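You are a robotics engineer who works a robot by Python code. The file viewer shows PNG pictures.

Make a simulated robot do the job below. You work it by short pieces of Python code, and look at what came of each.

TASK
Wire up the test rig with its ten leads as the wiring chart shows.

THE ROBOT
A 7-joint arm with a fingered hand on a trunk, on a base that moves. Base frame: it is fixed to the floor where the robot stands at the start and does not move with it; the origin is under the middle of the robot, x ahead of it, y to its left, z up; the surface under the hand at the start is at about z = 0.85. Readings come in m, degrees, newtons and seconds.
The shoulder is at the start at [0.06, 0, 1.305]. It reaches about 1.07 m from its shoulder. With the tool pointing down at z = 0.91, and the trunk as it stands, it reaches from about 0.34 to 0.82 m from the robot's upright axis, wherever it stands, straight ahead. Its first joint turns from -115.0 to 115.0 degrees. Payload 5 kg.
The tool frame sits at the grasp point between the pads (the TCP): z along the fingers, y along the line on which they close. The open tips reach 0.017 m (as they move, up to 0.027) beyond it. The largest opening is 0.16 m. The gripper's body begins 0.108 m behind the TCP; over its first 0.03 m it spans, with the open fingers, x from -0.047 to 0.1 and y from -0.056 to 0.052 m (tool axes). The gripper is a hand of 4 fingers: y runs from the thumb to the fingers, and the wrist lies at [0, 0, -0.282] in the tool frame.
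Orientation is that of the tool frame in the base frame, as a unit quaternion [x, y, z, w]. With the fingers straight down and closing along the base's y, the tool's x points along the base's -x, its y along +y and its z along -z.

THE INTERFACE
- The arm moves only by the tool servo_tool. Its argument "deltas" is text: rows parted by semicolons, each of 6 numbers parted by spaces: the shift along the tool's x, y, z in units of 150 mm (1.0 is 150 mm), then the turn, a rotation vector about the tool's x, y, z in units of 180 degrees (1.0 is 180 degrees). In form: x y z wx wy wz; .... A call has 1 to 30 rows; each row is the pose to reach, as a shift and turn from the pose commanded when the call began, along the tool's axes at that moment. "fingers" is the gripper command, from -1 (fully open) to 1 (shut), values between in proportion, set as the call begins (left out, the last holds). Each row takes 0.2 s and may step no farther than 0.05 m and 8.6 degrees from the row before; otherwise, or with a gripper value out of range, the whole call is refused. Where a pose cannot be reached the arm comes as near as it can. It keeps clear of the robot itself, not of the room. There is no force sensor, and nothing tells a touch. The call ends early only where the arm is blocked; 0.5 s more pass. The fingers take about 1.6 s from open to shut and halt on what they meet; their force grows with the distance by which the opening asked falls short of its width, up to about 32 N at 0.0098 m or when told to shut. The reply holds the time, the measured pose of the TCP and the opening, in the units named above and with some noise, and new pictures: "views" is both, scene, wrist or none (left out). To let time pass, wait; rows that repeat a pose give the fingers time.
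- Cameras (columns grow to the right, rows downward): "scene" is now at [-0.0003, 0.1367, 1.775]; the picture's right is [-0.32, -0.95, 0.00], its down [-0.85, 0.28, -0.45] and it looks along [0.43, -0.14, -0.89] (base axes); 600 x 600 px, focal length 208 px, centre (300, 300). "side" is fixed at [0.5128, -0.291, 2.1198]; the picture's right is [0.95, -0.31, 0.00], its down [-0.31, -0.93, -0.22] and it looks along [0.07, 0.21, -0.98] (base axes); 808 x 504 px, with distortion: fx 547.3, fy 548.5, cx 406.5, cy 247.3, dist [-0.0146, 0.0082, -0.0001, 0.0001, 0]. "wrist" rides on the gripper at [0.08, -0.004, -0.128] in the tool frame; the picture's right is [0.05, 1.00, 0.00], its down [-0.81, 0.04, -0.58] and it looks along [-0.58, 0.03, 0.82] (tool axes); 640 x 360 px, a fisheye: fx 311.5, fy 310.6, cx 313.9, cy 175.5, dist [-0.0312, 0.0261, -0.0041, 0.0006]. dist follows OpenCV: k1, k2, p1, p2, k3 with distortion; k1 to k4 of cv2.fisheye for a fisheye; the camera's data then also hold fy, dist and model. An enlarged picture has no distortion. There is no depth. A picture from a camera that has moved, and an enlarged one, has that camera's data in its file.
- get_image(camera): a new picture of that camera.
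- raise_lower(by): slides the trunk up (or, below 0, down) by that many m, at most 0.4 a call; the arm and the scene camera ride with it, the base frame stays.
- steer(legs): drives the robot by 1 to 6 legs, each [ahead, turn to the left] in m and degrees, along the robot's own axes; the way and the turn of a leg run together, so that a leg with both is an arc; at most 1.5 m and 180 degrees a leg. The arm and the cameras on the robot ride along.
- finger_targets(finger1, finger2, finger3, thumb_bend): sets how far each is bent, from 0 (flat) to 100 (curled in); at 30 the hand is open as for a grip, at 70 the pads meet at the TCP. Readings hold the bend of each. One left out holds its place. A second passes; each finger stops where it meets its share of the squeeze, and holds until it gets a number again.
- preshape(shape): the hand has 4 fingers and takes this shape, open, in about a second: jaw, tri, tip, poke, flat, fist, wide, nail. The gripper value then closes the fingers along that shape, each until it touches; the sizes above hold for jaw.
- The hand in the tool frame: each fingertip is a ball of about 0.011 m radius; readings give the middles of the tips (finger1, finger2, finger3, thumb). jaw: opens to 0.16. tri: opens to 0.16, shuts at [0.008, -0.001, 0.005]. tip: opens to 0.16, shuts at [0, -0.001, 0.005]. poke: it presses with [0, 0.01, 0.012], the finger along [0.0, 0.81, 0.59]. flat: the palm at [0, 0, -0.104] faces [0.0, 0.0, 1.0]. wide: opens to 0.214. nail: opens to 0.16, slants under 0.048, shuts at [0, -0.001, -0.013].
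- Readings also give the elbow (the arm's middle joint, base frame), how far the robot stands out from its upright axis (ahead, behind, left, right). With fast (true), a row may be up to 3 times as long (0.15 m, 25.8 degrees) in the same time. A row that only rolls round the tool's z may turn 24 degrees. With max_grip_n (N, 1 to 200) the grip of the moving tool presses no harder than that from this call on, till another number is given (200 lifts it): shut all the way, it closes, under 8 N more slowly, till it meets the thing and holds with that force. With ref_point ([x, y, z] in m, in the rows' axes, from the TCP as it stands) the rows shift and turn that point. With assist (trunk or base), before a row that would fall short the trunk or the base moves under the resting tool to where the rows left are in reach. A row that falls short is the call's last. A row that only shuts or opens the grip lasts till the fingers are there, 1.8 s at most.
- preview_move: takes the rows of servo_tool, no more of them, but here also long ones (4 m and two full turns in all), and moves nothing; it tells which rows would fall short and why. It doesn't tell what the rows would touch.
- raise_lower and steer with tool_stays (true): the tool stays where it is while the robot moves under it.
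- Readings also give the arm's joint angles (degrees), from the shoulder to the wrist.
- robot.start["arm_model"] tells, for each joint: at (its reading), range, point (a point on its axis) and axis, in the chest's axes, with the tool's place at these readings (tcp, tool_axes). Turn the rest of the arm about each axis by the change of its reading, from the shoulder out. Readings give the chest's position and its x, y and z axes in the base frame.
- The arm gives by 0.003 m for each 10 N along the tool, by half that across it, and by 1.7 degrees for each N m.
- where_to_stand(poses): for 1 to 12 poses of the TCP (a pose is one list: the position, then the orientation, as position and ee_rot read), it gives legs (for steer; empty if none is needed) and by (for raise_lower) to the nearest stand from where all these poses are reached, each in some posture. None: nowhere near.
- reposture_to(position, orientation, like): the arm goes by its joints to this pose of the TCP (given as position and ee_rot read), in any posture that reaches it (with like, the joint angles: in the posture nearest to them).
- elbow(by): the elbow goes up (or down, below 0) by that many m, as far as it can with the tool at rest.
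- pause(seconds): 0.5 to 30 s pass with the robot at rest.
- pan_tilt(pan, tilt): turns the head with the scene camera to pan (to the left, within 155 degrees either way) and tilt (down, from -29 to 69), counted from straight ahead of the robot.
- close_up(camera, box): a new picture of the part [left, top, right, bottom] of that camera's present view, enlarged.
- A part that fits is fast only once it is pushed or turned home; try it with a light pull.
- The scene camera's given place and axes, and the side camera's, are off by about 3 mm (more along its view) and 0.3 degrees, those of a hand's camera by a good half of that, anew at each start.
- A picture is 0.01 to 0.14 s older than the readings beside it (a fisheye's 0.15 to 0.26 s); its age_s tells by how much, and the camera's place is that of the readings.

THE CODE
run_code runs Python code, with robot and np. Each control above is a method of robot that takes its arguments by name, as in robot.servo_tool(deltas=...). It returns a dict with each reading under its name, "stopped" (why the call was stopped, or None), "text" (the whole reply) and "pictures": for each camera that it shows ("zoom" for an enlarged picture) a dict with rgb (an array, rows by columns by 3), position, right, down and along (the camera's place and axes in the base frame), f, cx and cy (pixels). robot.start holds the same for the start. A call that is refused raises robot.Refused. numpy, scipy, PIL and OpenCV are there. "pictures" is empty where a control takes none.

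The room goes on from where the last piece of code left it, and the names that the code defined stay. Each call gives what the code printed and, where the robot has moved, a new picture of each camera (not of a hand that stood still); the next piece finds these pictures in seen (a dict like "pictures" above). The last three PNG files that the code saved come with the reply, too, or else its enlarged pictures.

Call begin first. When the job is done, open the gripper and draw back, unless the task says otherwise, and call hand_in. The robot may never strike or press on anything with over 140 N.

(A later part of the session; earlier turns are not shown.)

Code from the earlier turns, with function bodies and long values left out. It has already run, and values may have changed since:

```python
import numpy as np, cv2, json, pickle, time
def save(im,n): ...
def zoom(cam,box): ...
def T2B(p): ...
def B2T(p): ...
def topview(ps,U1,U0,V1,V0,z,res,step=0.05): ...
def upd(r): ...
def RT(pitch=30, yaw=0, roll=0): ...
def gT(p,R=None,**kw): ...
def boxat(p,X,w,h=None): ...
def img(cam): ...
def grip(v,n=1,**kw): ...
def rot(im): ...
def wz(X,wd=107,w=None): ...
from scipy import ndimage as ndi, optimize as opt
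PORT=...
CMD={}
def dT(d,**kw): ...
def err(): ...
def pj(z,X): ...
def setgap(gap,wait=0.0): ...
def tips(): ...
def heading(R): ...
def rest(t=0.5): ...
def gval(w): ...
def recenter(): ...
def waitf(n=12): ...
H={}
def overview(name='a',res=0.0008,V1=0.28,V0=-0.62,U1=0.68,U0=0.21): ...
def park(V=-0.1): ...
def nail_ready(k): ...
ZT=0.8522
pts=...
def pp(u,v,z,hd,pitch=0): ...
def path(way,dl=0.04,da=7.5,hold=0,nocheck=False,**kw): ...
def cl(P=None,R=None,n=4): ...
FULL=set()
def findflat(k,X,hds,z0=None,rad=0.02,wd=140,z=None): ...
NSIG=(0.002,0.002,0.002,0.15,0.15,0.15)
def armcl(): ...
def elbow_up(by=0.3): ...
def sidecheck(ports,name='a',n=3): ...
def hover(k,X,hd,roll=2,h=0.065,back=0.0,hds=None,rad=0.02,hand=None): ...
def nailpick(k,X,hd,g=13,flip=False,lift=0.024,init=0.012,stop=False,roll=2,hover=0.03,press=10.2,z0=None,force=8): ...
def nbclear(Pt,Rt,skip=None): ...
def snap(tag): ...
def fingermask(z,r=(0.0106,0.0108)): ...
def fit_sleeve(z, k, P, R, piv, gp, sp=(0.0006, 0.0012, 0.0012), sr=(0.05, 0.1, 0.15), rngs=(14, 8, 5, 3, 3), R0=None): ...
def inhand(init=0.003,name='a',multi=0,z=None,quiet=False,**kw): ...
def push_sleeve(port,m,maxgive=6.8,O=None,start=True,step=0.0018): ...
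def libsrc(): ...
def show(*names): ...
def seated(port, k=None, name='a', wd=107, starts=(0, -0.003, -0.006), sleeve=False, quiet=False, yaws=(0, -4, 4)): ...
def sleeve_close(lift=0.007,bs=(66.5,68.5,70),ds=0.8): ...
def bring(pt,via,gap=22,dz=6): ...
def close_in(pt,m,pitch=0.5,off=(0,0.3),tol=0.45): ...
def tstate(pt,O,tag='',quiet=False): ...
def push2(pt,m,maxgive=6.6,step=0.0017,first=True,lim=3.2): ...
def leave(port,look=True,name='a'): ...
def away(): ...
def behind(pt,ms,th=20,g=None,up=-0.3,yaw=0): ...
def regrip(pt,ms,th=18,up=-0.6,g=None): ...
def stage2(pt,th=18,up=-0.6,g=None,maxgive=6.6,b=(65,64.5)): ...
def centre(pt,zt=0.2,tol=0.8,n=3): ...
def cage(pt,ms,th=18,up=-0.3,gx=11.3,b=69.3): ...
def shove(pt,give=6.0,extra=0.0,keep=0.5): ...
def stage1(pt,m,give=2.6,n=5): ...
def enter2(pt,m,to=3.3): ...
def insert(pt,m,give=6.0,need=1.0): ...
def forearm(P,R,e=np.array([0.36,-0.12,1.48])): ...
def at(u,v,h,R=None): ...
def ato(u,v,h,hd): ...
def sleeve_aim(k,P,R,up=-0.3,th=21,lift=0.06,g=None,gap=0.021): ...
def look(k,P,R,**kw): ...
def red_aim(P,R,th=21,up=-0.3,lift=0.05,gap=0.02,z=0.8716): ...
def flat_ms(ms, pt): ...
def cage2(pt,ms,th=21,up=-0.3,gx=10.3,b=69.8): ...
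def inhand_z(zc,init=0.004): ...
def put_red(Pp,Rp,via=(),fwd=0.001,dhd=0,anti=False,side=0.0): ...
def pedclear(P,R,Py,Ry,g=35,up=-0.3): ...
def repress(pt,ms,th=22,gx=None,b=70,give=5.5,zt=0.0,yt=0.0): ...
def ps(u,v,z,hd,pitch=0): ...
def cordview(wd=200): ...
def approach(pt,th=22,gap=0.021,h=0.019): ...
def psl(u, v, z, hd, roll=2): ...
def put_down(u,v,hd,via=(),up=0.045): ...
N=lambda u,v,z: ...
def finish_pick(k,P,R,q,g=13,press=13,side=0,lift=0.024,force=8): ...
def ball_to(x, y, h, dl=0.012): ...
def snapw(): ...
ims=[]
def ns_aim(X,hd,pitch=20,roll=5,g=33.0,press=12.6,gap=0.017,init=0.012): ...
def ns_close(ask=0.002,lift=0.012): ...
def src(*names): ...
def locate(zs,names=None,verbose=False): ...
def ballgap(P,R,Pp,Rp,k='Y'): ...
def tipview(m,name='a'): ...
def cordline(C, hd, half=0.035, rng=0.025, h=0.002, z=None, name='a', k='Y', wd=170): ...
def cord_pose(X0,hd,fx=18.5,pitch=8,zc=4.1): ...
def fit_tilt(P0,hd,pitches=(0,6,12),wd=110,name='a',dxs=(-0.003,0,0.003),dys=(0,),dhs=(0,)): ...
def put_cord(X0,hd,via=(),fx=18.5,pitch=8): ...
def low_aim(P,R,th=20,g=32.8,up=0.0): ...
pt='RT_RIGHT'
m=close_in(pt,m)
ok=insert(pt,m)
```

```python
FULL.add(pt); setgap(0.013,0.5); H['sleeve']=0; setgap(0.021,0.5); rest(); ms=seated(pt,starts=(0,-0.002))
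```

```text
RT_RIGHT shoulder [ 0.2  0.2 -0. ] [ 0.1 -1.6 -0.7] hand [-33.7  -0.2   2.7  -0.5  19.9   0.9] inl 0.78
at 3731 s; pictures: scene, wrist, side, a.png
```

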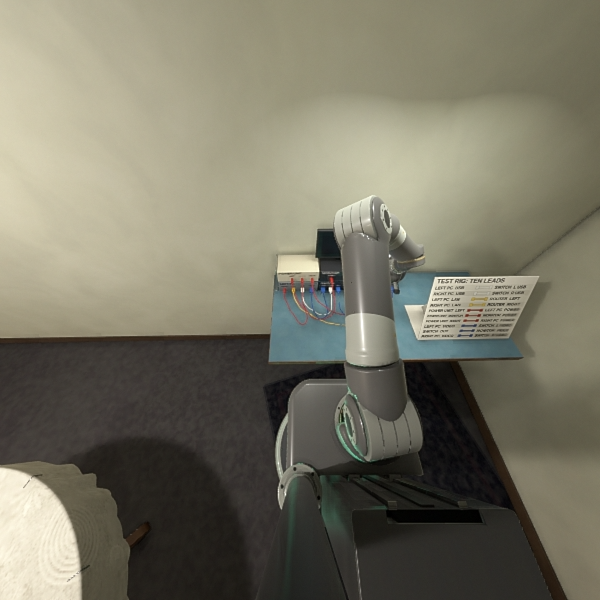

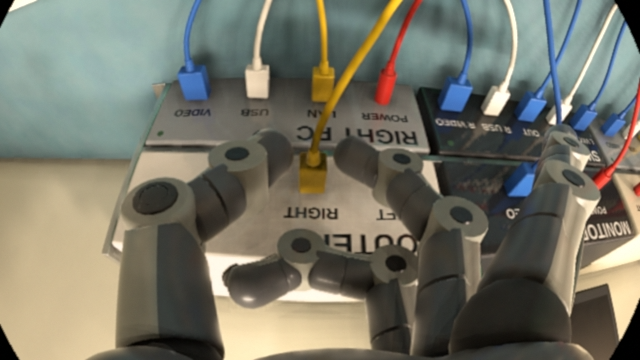

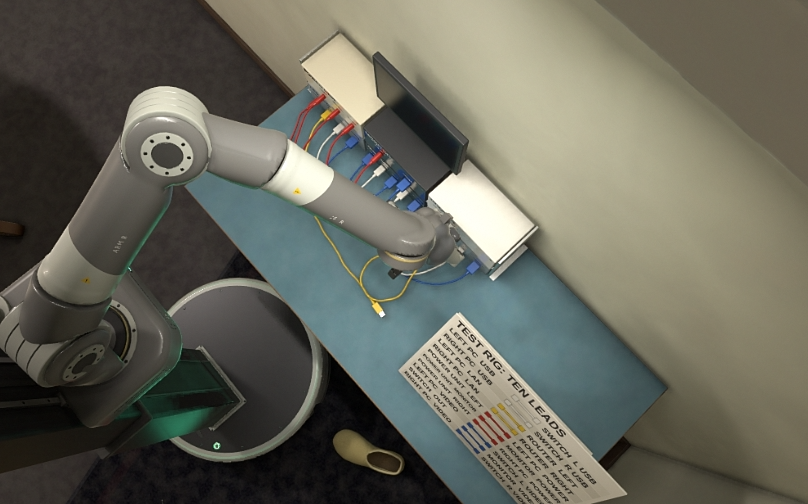

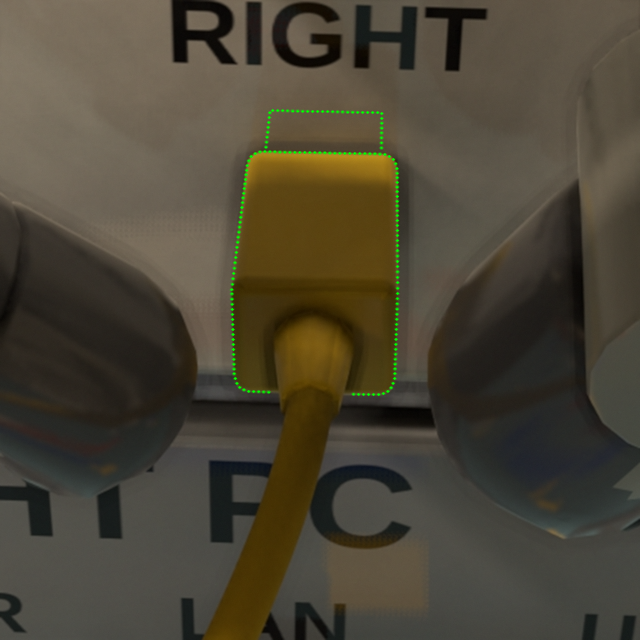

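```python
repress(pt,ms,zt=0.5); setgap(0.013,0.5); setgap(0.021,0.5); rest(); ms=seated(pt,starts=(0,-0.002))
```

```text
at [-33.7  -0.3  -0.4   0.   20.6   0.5] [ 0.2  0.1 -0.1] [ 0.1 -1.5 -0.8]
caged pinch [-33.6  -0.6  -1.5] mid [-33.6  -0.4  -1.9] give [-0. -0.  0.] tips [11.7  7.1] [-13.4   3.7]
after 6.0 pinch [-33.5  -0.1   0.6] mid [-32.9   0.4   0.4] give [-0.1  0.1 -0.4] tips [11.5  7.1] [-12.6   3.7]
RT_RIGHT shoulder [0.3 0.1 0.1] [-0.1  0.7 -0.8] hand [-33.8   0.1   0.8   0.1  22.6   0.5] inl 0.79
at 3742 s; pictures: scene, wrist, side, b.png, a.png
```

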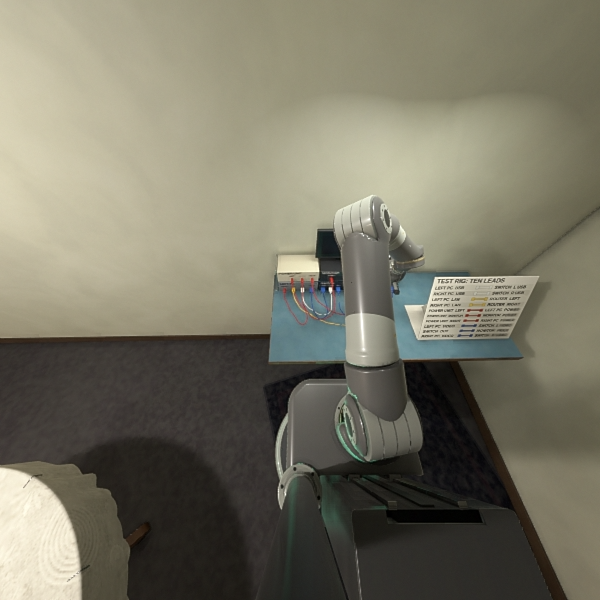

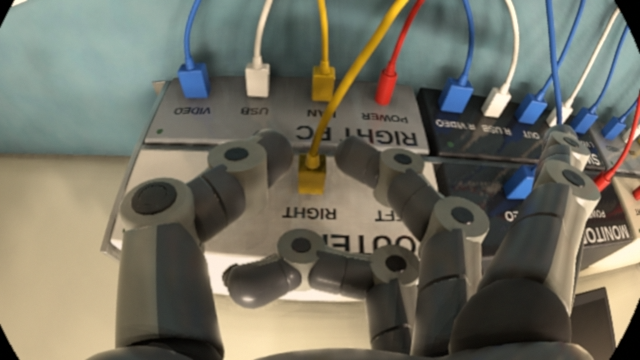

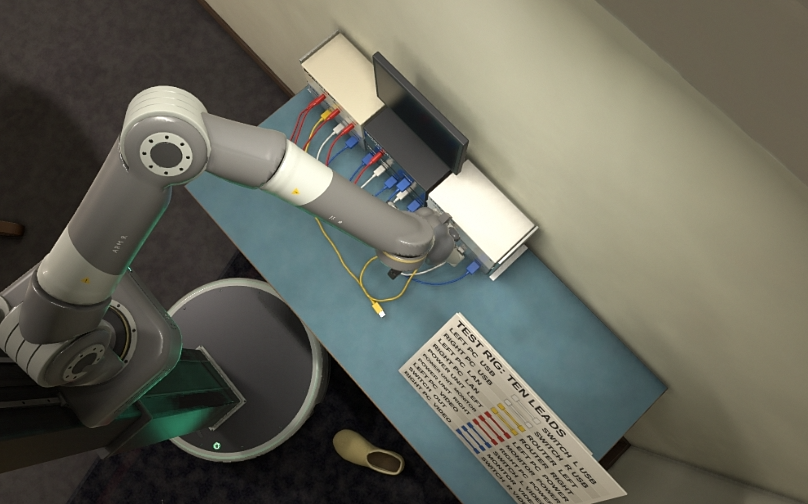

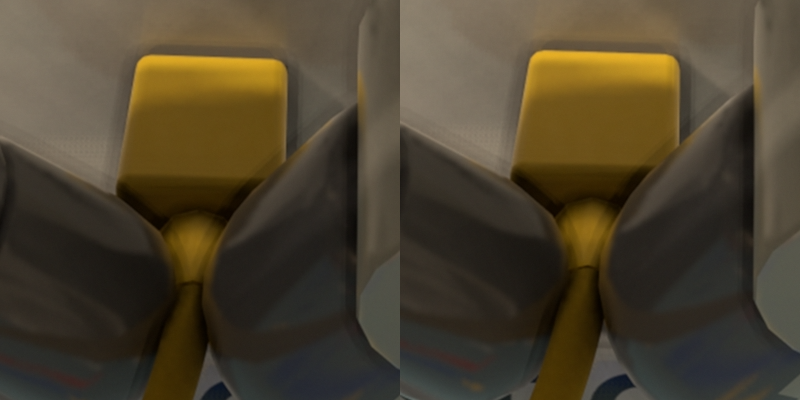

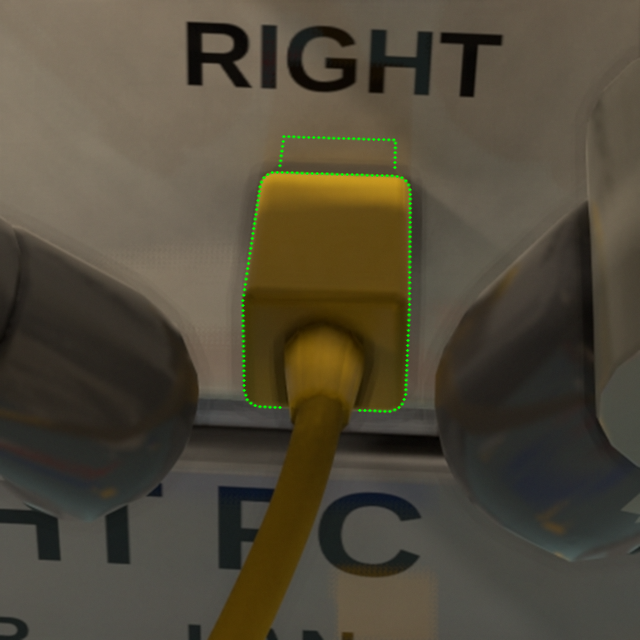

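```python
dT([-0.003,0,0.017],dl=0.006); setgap(0.03,0.5); dT([-0.02,0,0.04],dl=0.02); dT([-.07,0,.04]); gT([.46,.15,1.08],RT(20,0)); park(); rest(); overview('b'); sidecheck(['MON_VIDEO','RT_RIGHT','RPC_LAN'],'c')
z=zoom('side',boxat(img('side'),T2B([0.46,-0.28,ZT]),300)); save(topview([z],0.62,0.33,-0.14,-0.44,ZT+0.003,0.0004),'a')
```

```text
at 3751 s; pictures: scene, wrist, side, b.png, c.png, a.png
```

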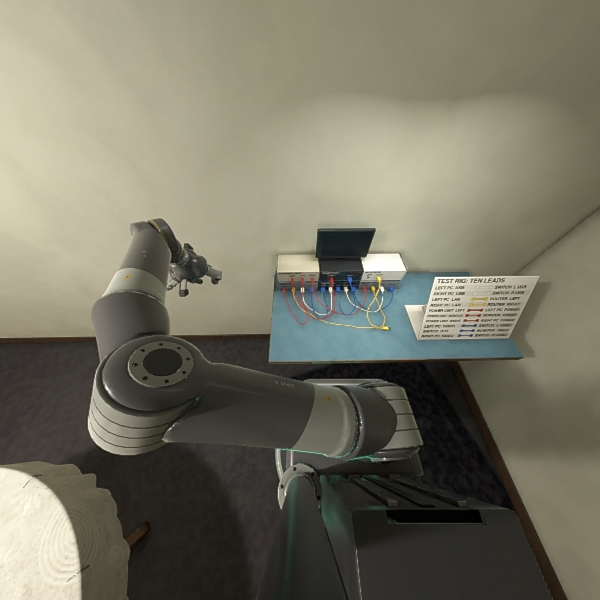

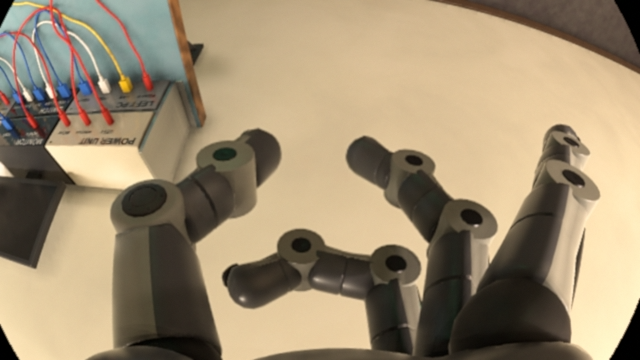

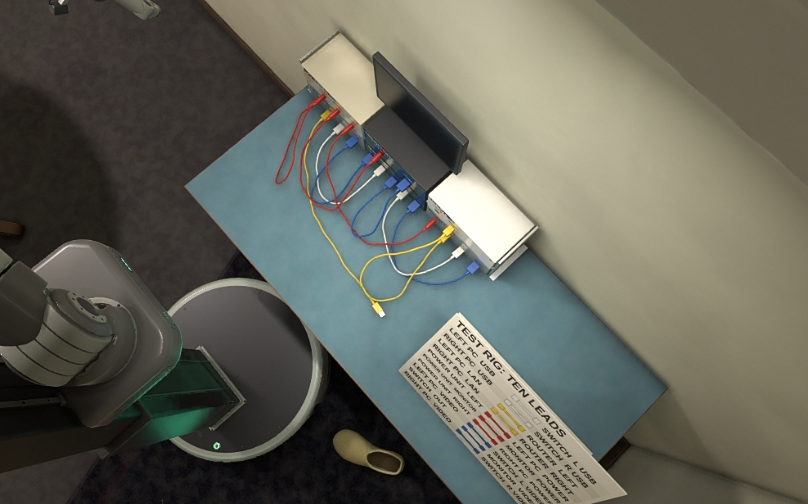

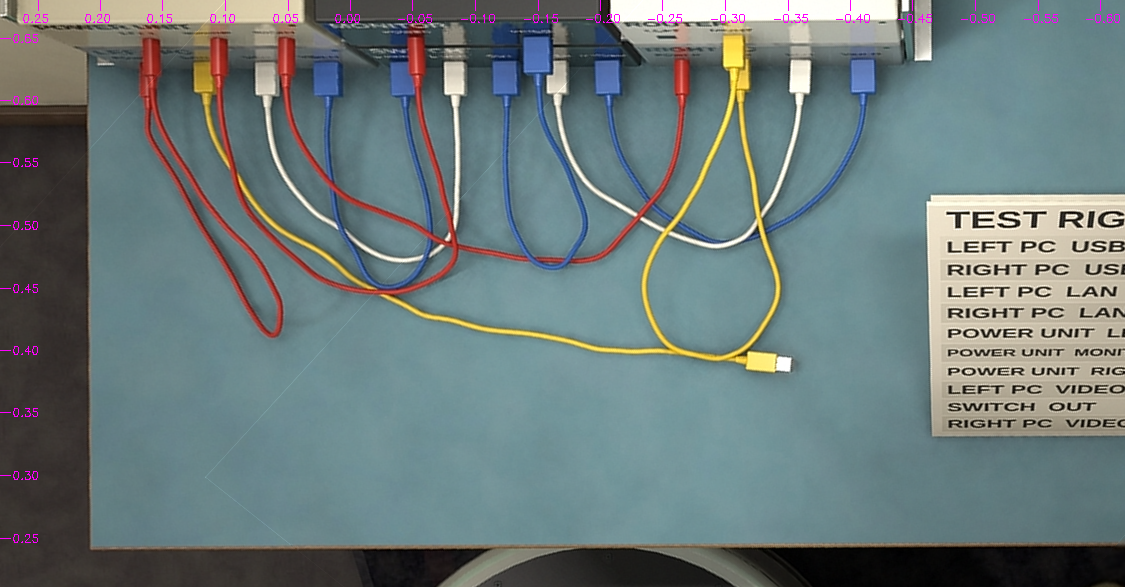

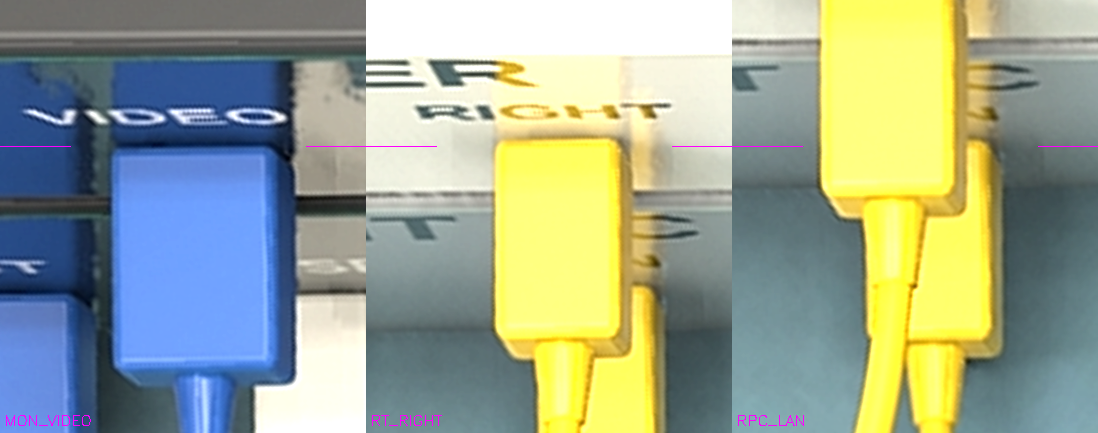

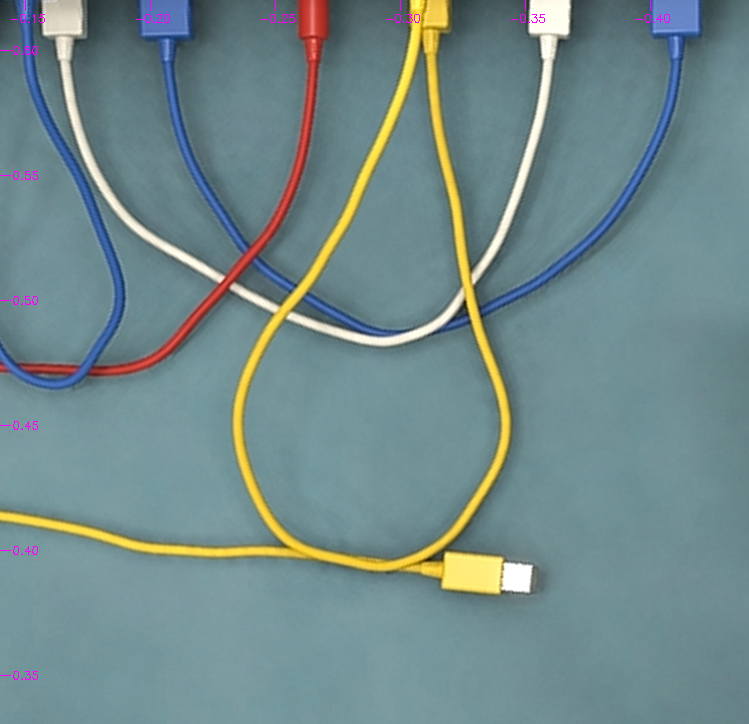

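```python
gT([.46,.15,1.08],RT(20,0)); elbow_up(.2); gT([.42,-.15,1.07],RT(10,-30)); gT([.38,-.28,1.03],RT(0,-80))
nail_ready('Y'); Py,Ry,q=hover('Y',(.390,-.328),-95,h=0.075); print(B2T(Py),heading(Ry),armcl(),cl(n=2))
z=wz(T2B([.41,-.31,ZT]),260); save(rot(z['rgb']),'b')
```

```text
('elbow', [0.08, 0.09, 1.61], 'chart', 615, 'mon', 332) [-69.4, 24.3, -43.0, 122.4, -157.3, -26.1, 113.3]
found Y [ 0.3915 -0.3413  0.859 ] [-96.    0.9  -0. ] inl 0.90
[ 0.3915 -0.3413  0.859 ] -96.04136646314966 ('elbow', [0.31, -0.07, 1.48], 'chart', 136, 'mon', 251) [(64.2, 'th', 'table'), (64.2, 'f2', 'table')]
at 3767 s; pictures: scene, wrist, side, a.png, b.png
```

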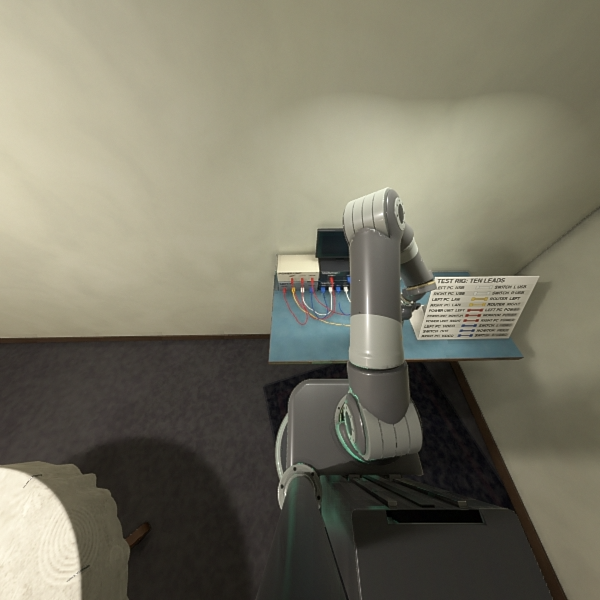

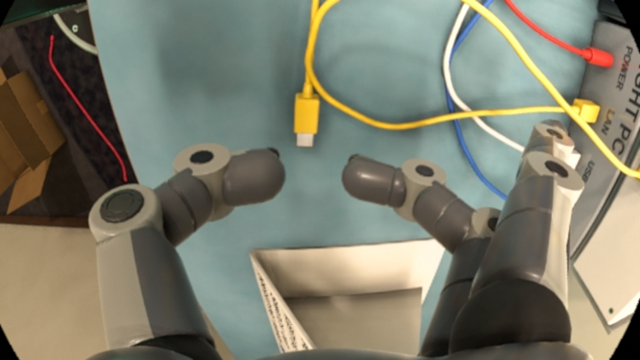

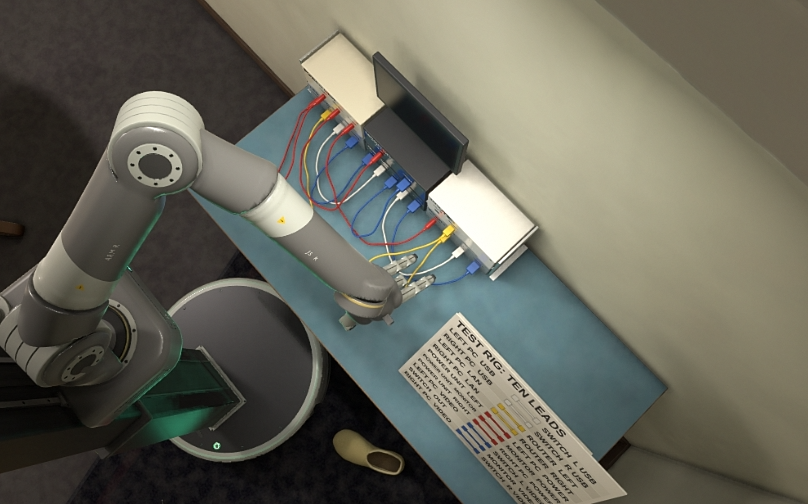

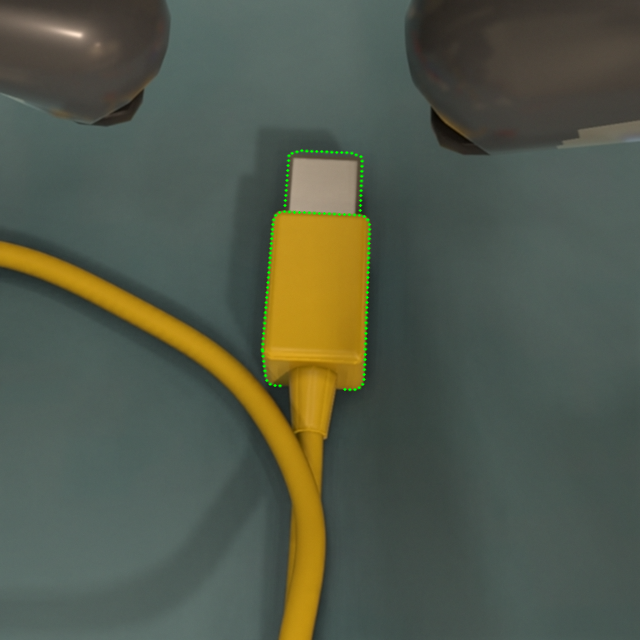

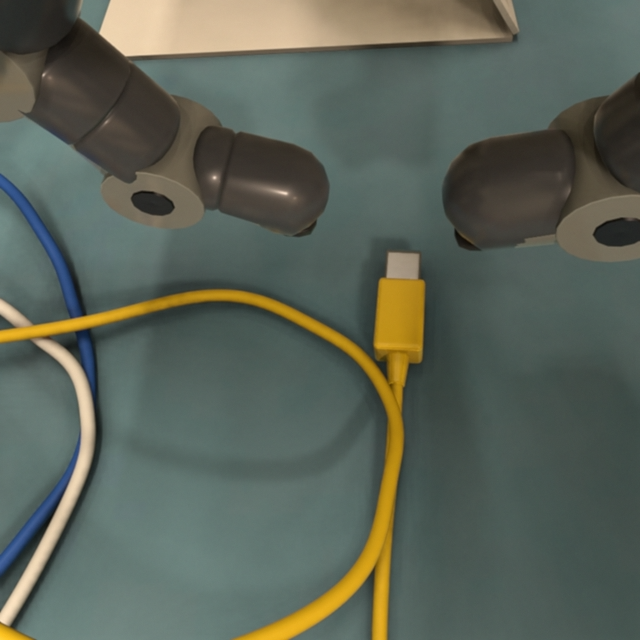

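```python
ok=nailpick('Y',B2T(Py),heading(Ry),g=8,press=14.5,roll=4.5,lift=0.008); print(ok)
if ok:
    path([psl(.365,-.298,ZT+.014,-98,4),psl(.345,-.27,ZT+.016,-95,4),psl(.345,-.235,ZT+.03,-80,3)],dl=0.012,da=4); rest(); recenter(); q=inhand(init=0.004,sig=NSIG)
```

```text
found Y [ 0.393  -0.3431  0.8583] [-96.1   1.4  -0.2] inl 0.98
[-7.5 -0.3  8.2] h 14.6 inl 0.92
   in hand [-7.6  2.9 -9.8] [-0.1  0.2  7.9] inl 0.76 sc 145 T [ 0.39   -0.3415  0.8665] [-95.8   0.2  -3.6]
gap 32.1 [13.0, 73.0, 15.0, 58.0]
True
   in hand [-7.9  2.8 -9.5] [-0.2 -0.9  7.5] inl 0.68 sc 142 T [ 0.3521 -0.2717  0.8841] [-79.7  -0.9  -4.4]
at 3780 s; pictures: scene, wrist, side, a.png
```

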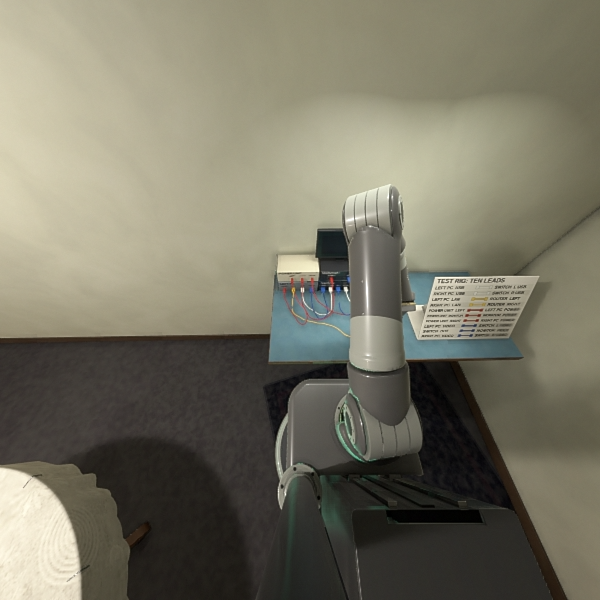

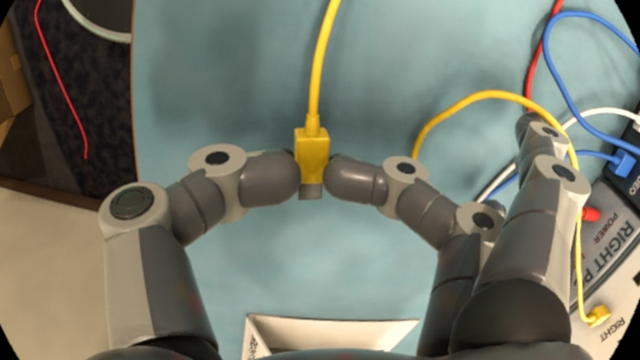

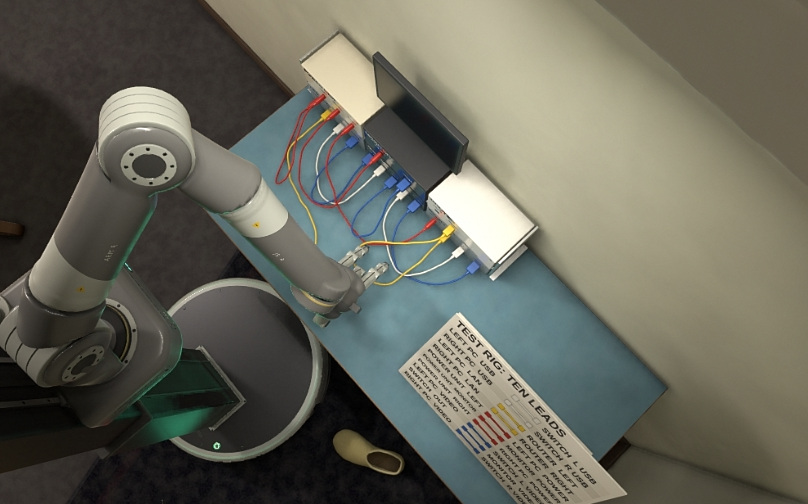

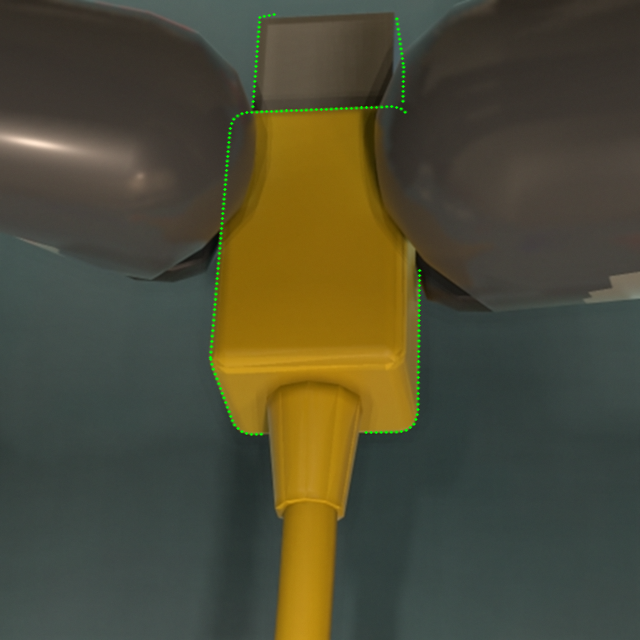

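```python
path([psl(.325,-.255,ZT+.035,-82,3),psl(.305,-.25,ZT+.06,-80,3),psl(.315,-.235,ZT+.11,-70,3),psl(.33,-.20,ZT+.10,-45,3)],dl=0.015,da=4); rest(); recenter(); q=inhand(init=0.004,sig=NSIG)
zA=wz(T2B([.43,-.28,ZT+.01]),330); save(rot(zA['rgb']),'b')
zS=zoom('side',boxat(img('side'),T2B([0.46,-0.28,ZT]),300)); save(topview([zS],0.62,0.33,-0.14,-0.44,ZT+0.003,0.0004),'c')
```

```text
in hand [-8.3  3.  -6.4] [-0.3 -0.9 10.8] inl 0.84 sc 151 T [ 0.3546 -0.2227  0.9508] [-45.1  -0.9  -7.9]
at 3784 s; pictures: scene, wrist, side, a.png, b.png, c.png
```

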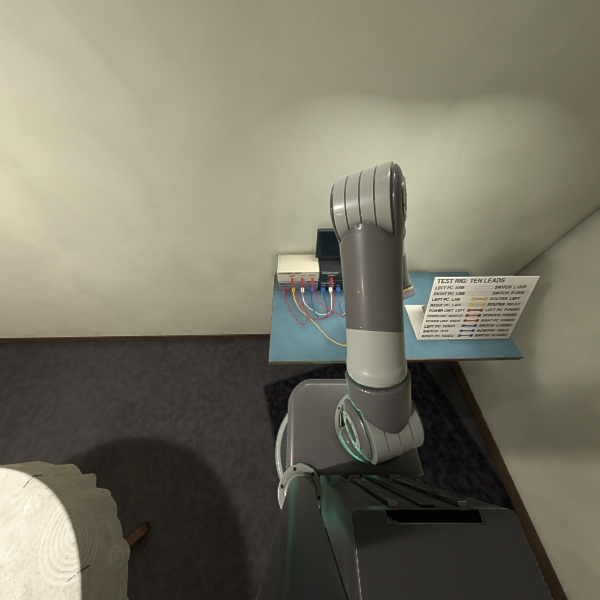

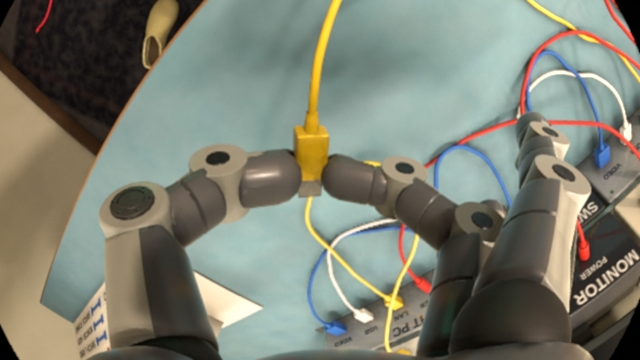

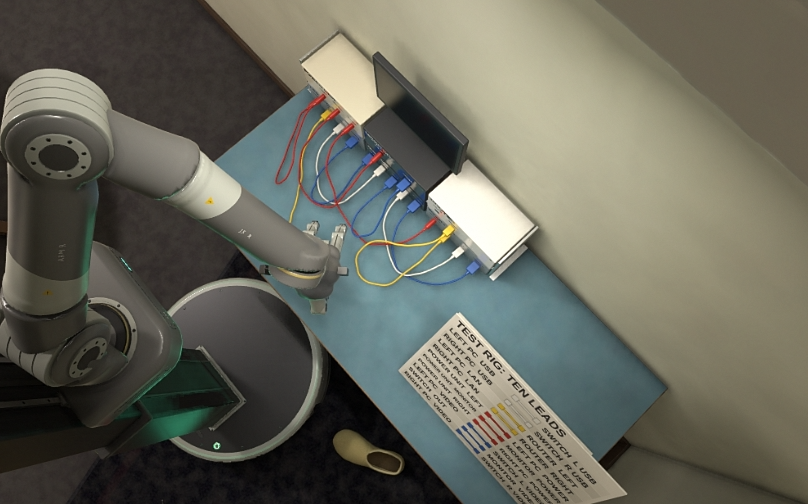

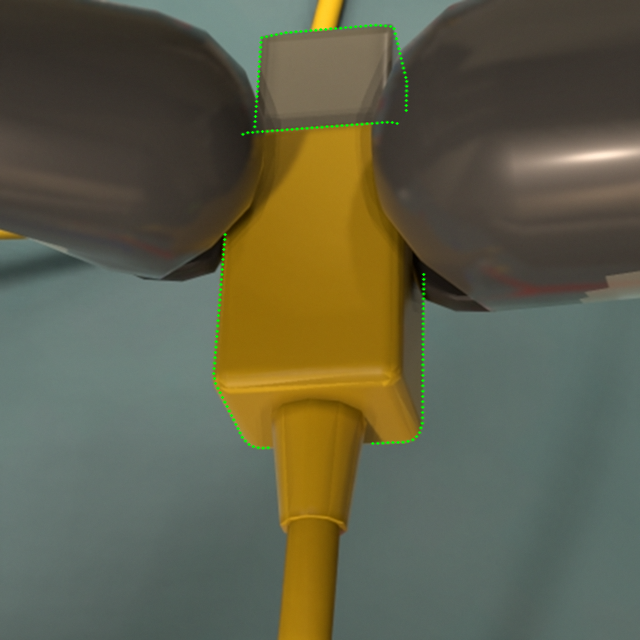

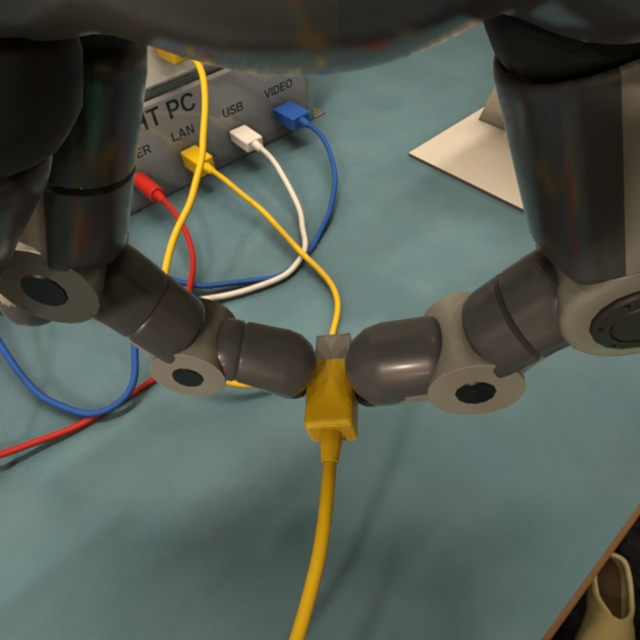

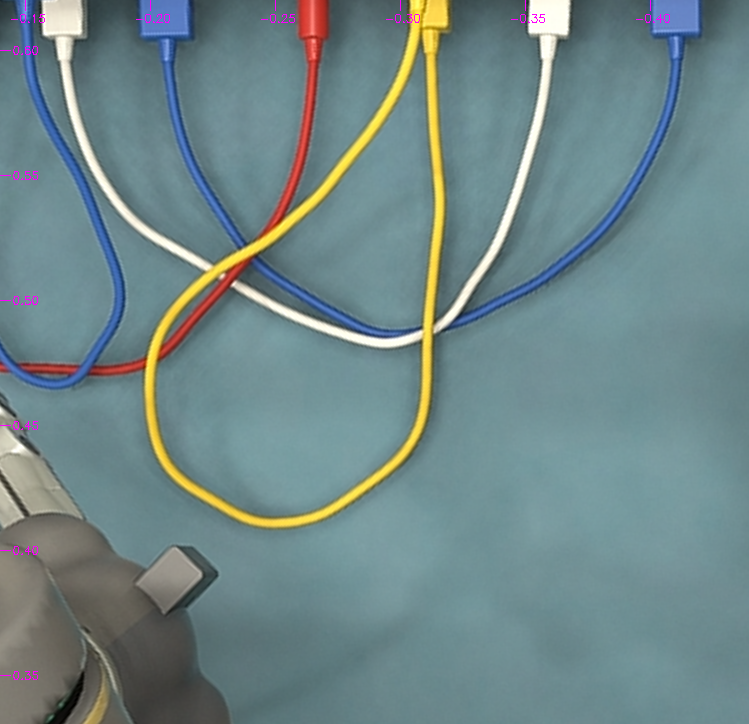

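```python
path([psl(.335,-.20,ZT+.05,-55,6),psl(.338,-.20,ZT+.02,-60,6)],dl=0.015,da=4); rest(); recenter(); q=inhand(init=0.004,sig=NSIG)
P=H['P'].copy(); dz=(ZT+0.0082)-(P-H['R'][:,0]*0.012)[2]; print(dz); dT([0,0,dz],dl=0.006,hold=1); rest()
grip(gval(0.025),n=3,max_grip_n=200); waitf(); dT([0,0,0.045],dl=0.015); rest(); recenter()
Py,Ry,q=findflat('Y',B2T(P-H['R'][:,0]*0.012),[-60,-75],rad=0.015)
```

```text
in hand [-8.2  3.1 -6.4] [-0.2 -1.2 11.4] inl 0.83 sc 145 T [ 0.357  -0.2304  0.8728] [-60.   -1.2  -5.5]
-0.01210483315242561
found Y [ 0.3572 -0.2324  0.8591] [-58.2   1.4   1.3] inl 0.95
at 3791 s; pictures: scene, wrist, side, a.png
```

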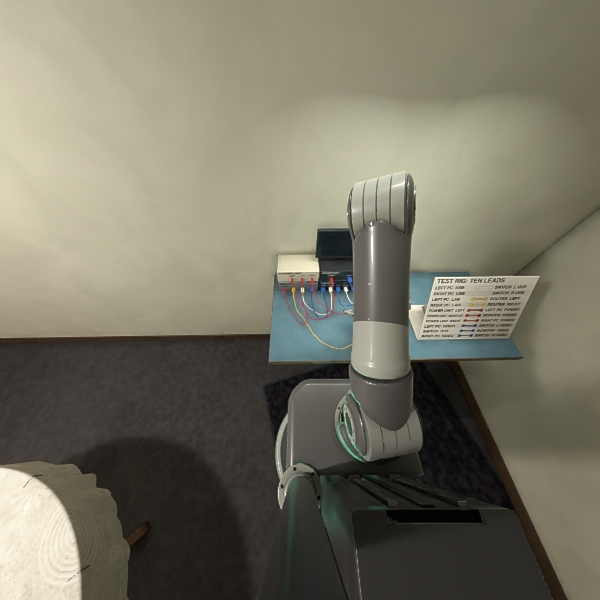

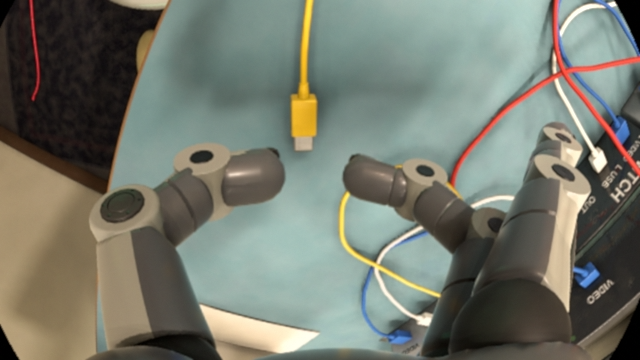

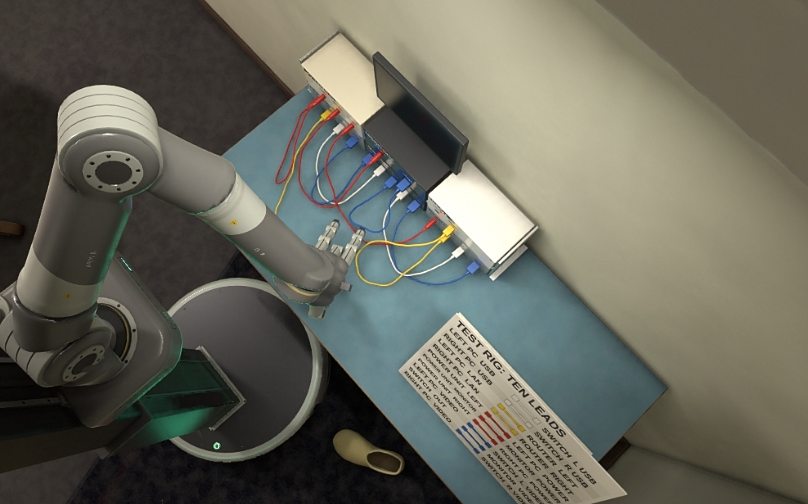

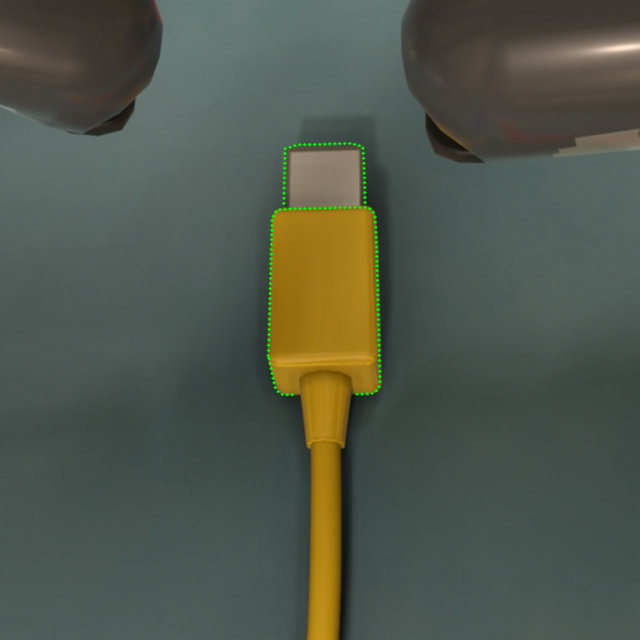

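```python
dT([0,0,0.05],dl=0.02); upd(robot.preshape(shape='wide')); waitf()
ZW=[]
for (u,v,z_,p_,h_) in ((.37,-.22,.975,25,-35),(.36,-.27,.975,30,10)):
    gT([u,v,z_],RT(p_,h_)); rest(); zz=wz(T2B([.44,-.25,ZT+.01]),300); ZW.append(zz); print(cl(n=2),armcl())
pts=np.array([(.50,-.312),(.47,-.311),(.45,-.308),(.435,-.298),(.422,-.281),(.413,-.265),(.411,-.25),(.413,-.24),(.42,-.225),(.428,-.212),(.44,-.203),(.46,-.2),(.48,-.202)])
cS=B2T(np.array(zS['position'])); print(cS)
ims=[]
for zz in ZW:
    f=zz['rgb'].astype(float); M=((f[...,0]-f[...,2])/(f[...,0]+f[...,2]+10)>0.33)&(f[...,1]>0.55*f[...,0]); D=ndi.distance_transform_edt(M); im=zz['rgb'].copy(); out=[]
    for u,v in pts:
        hs=np.arange(-6,70,0.25); X0_=np.array([u,v,ZT+.003]); X=X0_+(cS-X0_)*((hs/1000-.003)/(cS[2]-X0_[2]))[:,None]
        uv=pj(zz,T2B(X)); ok=(uv.min(1)>0)&(uv.max(1)<639); d=np.where(ok,ndi.map_coordinates(D,uv[:,::-1].T,order=1),0)
        lab,n=ndi.label(d>0); out.append([round(float(hs[lab==i+1].mean()),1) for i in range(n)])
        for h in (2,12,22): cv2.circle(im,tuple(np.round(uv[np.argmin(abs(hs-h))]).astype(int)),2,(255,0,255) if h==2 else (255,255,255),-1)
    print(out); ims.append(rot(im))
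save(np.hstack(ims),'a')
```

```text
[(109.3, 'f1', 'table'), (121.6, 'f2', 'table')] ('elbow', [0.21, 0.05, 1.56], 'chart', 343, 'mon', 357)
clock: 3796.5
position: [0.4297, -0.053, 0.9749]
ee_rot: [0.062, 0.974, -0.015, 0.217]
gripper_width: 0.2137
shape: wide
bend: [8.0, 8.0, 8.0, 0.0]
fingertips: [[0.0298, 0.1194, -0.0119], [0.0002, 0.118, -0.0116], [-0.0302, 0.1189, -0.0129], [-0.0003, -0.1205, -0.0161]]
joint angles: [-35.1, 37.3, -53.2, 146.7, -43.0, -28.2, -6.1]
elbow: [0.1773, 0.1256, 1.5561]
out of reach, approached as far as the arm can: row 1 (row 1: joint 4 at its end (1 is at the shoulder); short by 0.004 m and 3.0 degrees)
joints allow a turn about the tool's z of: [310.0, -230.0]
trunk travel left (down, up): [-0.873, 0.117]
robot x, y, heading: [-0.0362, -0.1007, 23.2]
stands out: [0.545, 0.302, 0.345, 0.345]
chest position: [-0.0379, -0.0994, 1.2705]
chest axes: [[0.9179, 0.3969, 0.0001], [-0.3969, 0.9179, -0.0005], [-0.0003, 0.0004, 1.0]]
head pan, tilt: [0.1, 54.9]
Traceback (most recent call last):
  File "code411", line 4, in <module>
    gT([u,v,z_],RT(p_,h_)); rest(); zz=wz(T2B([.44,-.25,ZT+.01]),300); ZW.append(zz); print(cl(n=2),armcl())
    ~~^^^^^^^^^^^^^^^^^^^^
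RuntimeError: stopped
at 3796 s; pictures: scene, wrist, side, 7687_zoom.png
```

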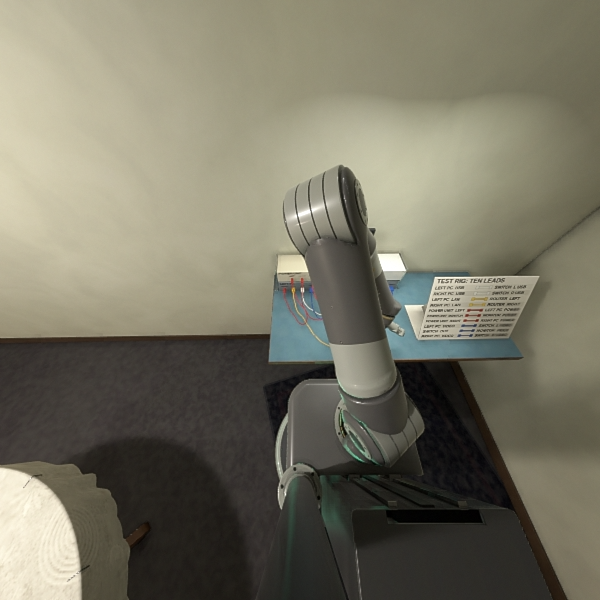

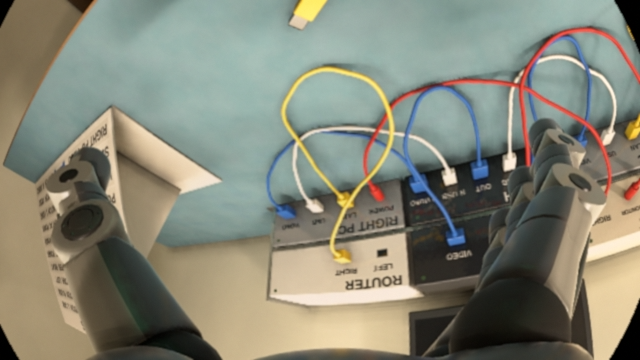

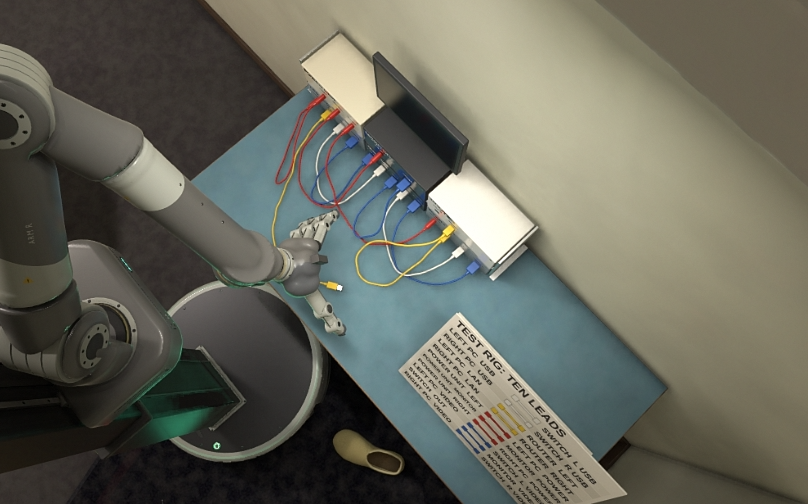

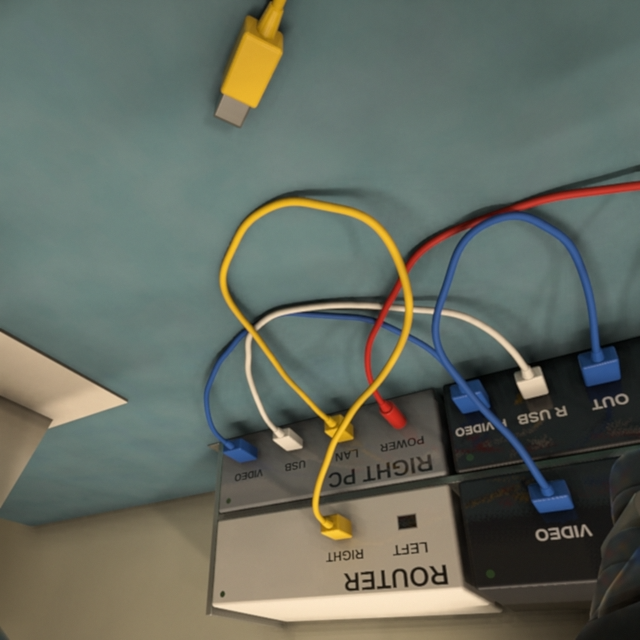

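```python
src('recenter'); rest(); print(err(),B2T(CMD['P']))
ZW=[ZW[0],wz(T2B([.44,-.25,ZT+.01]),170)]
pts=np.array([(.50,-.312),(.47,-.311),(.45,-.308),(.435,-.298),(.422,-.281),(.413,-.265),(.411,-.25),(.413,-.24),(.42,-.225),(.428,-.212),(.44,-.203),(.46,-.2),(.48,-.202)])
cS=B2T(np.array(zS['position'])); print(cS)
ims=[]
for zz in ZW:
    f=zz['rgb'].astype(float); M=((f[...,0]-f[...,2])/(f[...,0]+f[...,2]+10)>0.33)&(f[...,1]>0.55*f[...,0]); D=ndi.distance_transform_edt(M); im=zz['rgb'].copy(); out=[]
    for u,v in pts:
        hs=np.arange(-6,70,0.25); X0_=np.array([u,v,ZT+.003]); X=X0_+(cS-X0_)*((hs/1000-.003)/(cS[2]-X0_[2]))[:,None]
        uv=pj(zz,T2B(X)); ok=(uv.min(1)>0)&(uv.max(1)<639); d=np.where(ok,ndi.map_coordinates(D,uv[:,::-1].T,order=1),0)
        lab,n=ndi.label(d>0); out.append([round(float(hs[lab==i+1].mean()),1) for i in range(n)])
        for h in (2,12,22): cv2.circle(im,tuple(np.round(uv[np.argmin(abs(hs-h))]).astype(int)),2,(255,0,255) if h==2 else (255,255,255),-1)
    print(out); ims.append(rot(im))
save(np.hstack(ims),'a')
```

```text
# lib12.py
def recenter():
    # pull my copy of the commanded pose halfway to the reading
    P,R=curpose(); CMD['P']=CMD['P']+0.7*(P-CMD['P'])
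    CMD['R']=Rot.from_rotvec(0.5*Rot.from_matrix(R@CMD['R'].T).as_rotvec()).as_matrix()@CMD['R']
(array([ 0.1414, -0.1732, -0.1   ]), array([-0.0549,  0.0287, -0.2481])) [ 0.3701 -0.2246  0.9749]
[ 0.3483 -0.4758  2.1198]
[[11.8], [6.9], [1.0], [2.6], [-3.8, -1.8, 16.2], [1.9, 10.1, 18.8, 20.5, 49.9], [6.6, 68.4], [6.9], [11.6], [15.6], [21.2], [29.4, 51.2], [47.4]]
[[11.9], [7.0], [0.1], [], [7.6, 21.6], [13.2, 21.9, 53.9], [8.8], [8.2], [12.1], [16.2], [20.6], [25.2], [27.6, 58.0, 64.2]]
at 3797 s; pictures: scene, wrist, side, a.png
```

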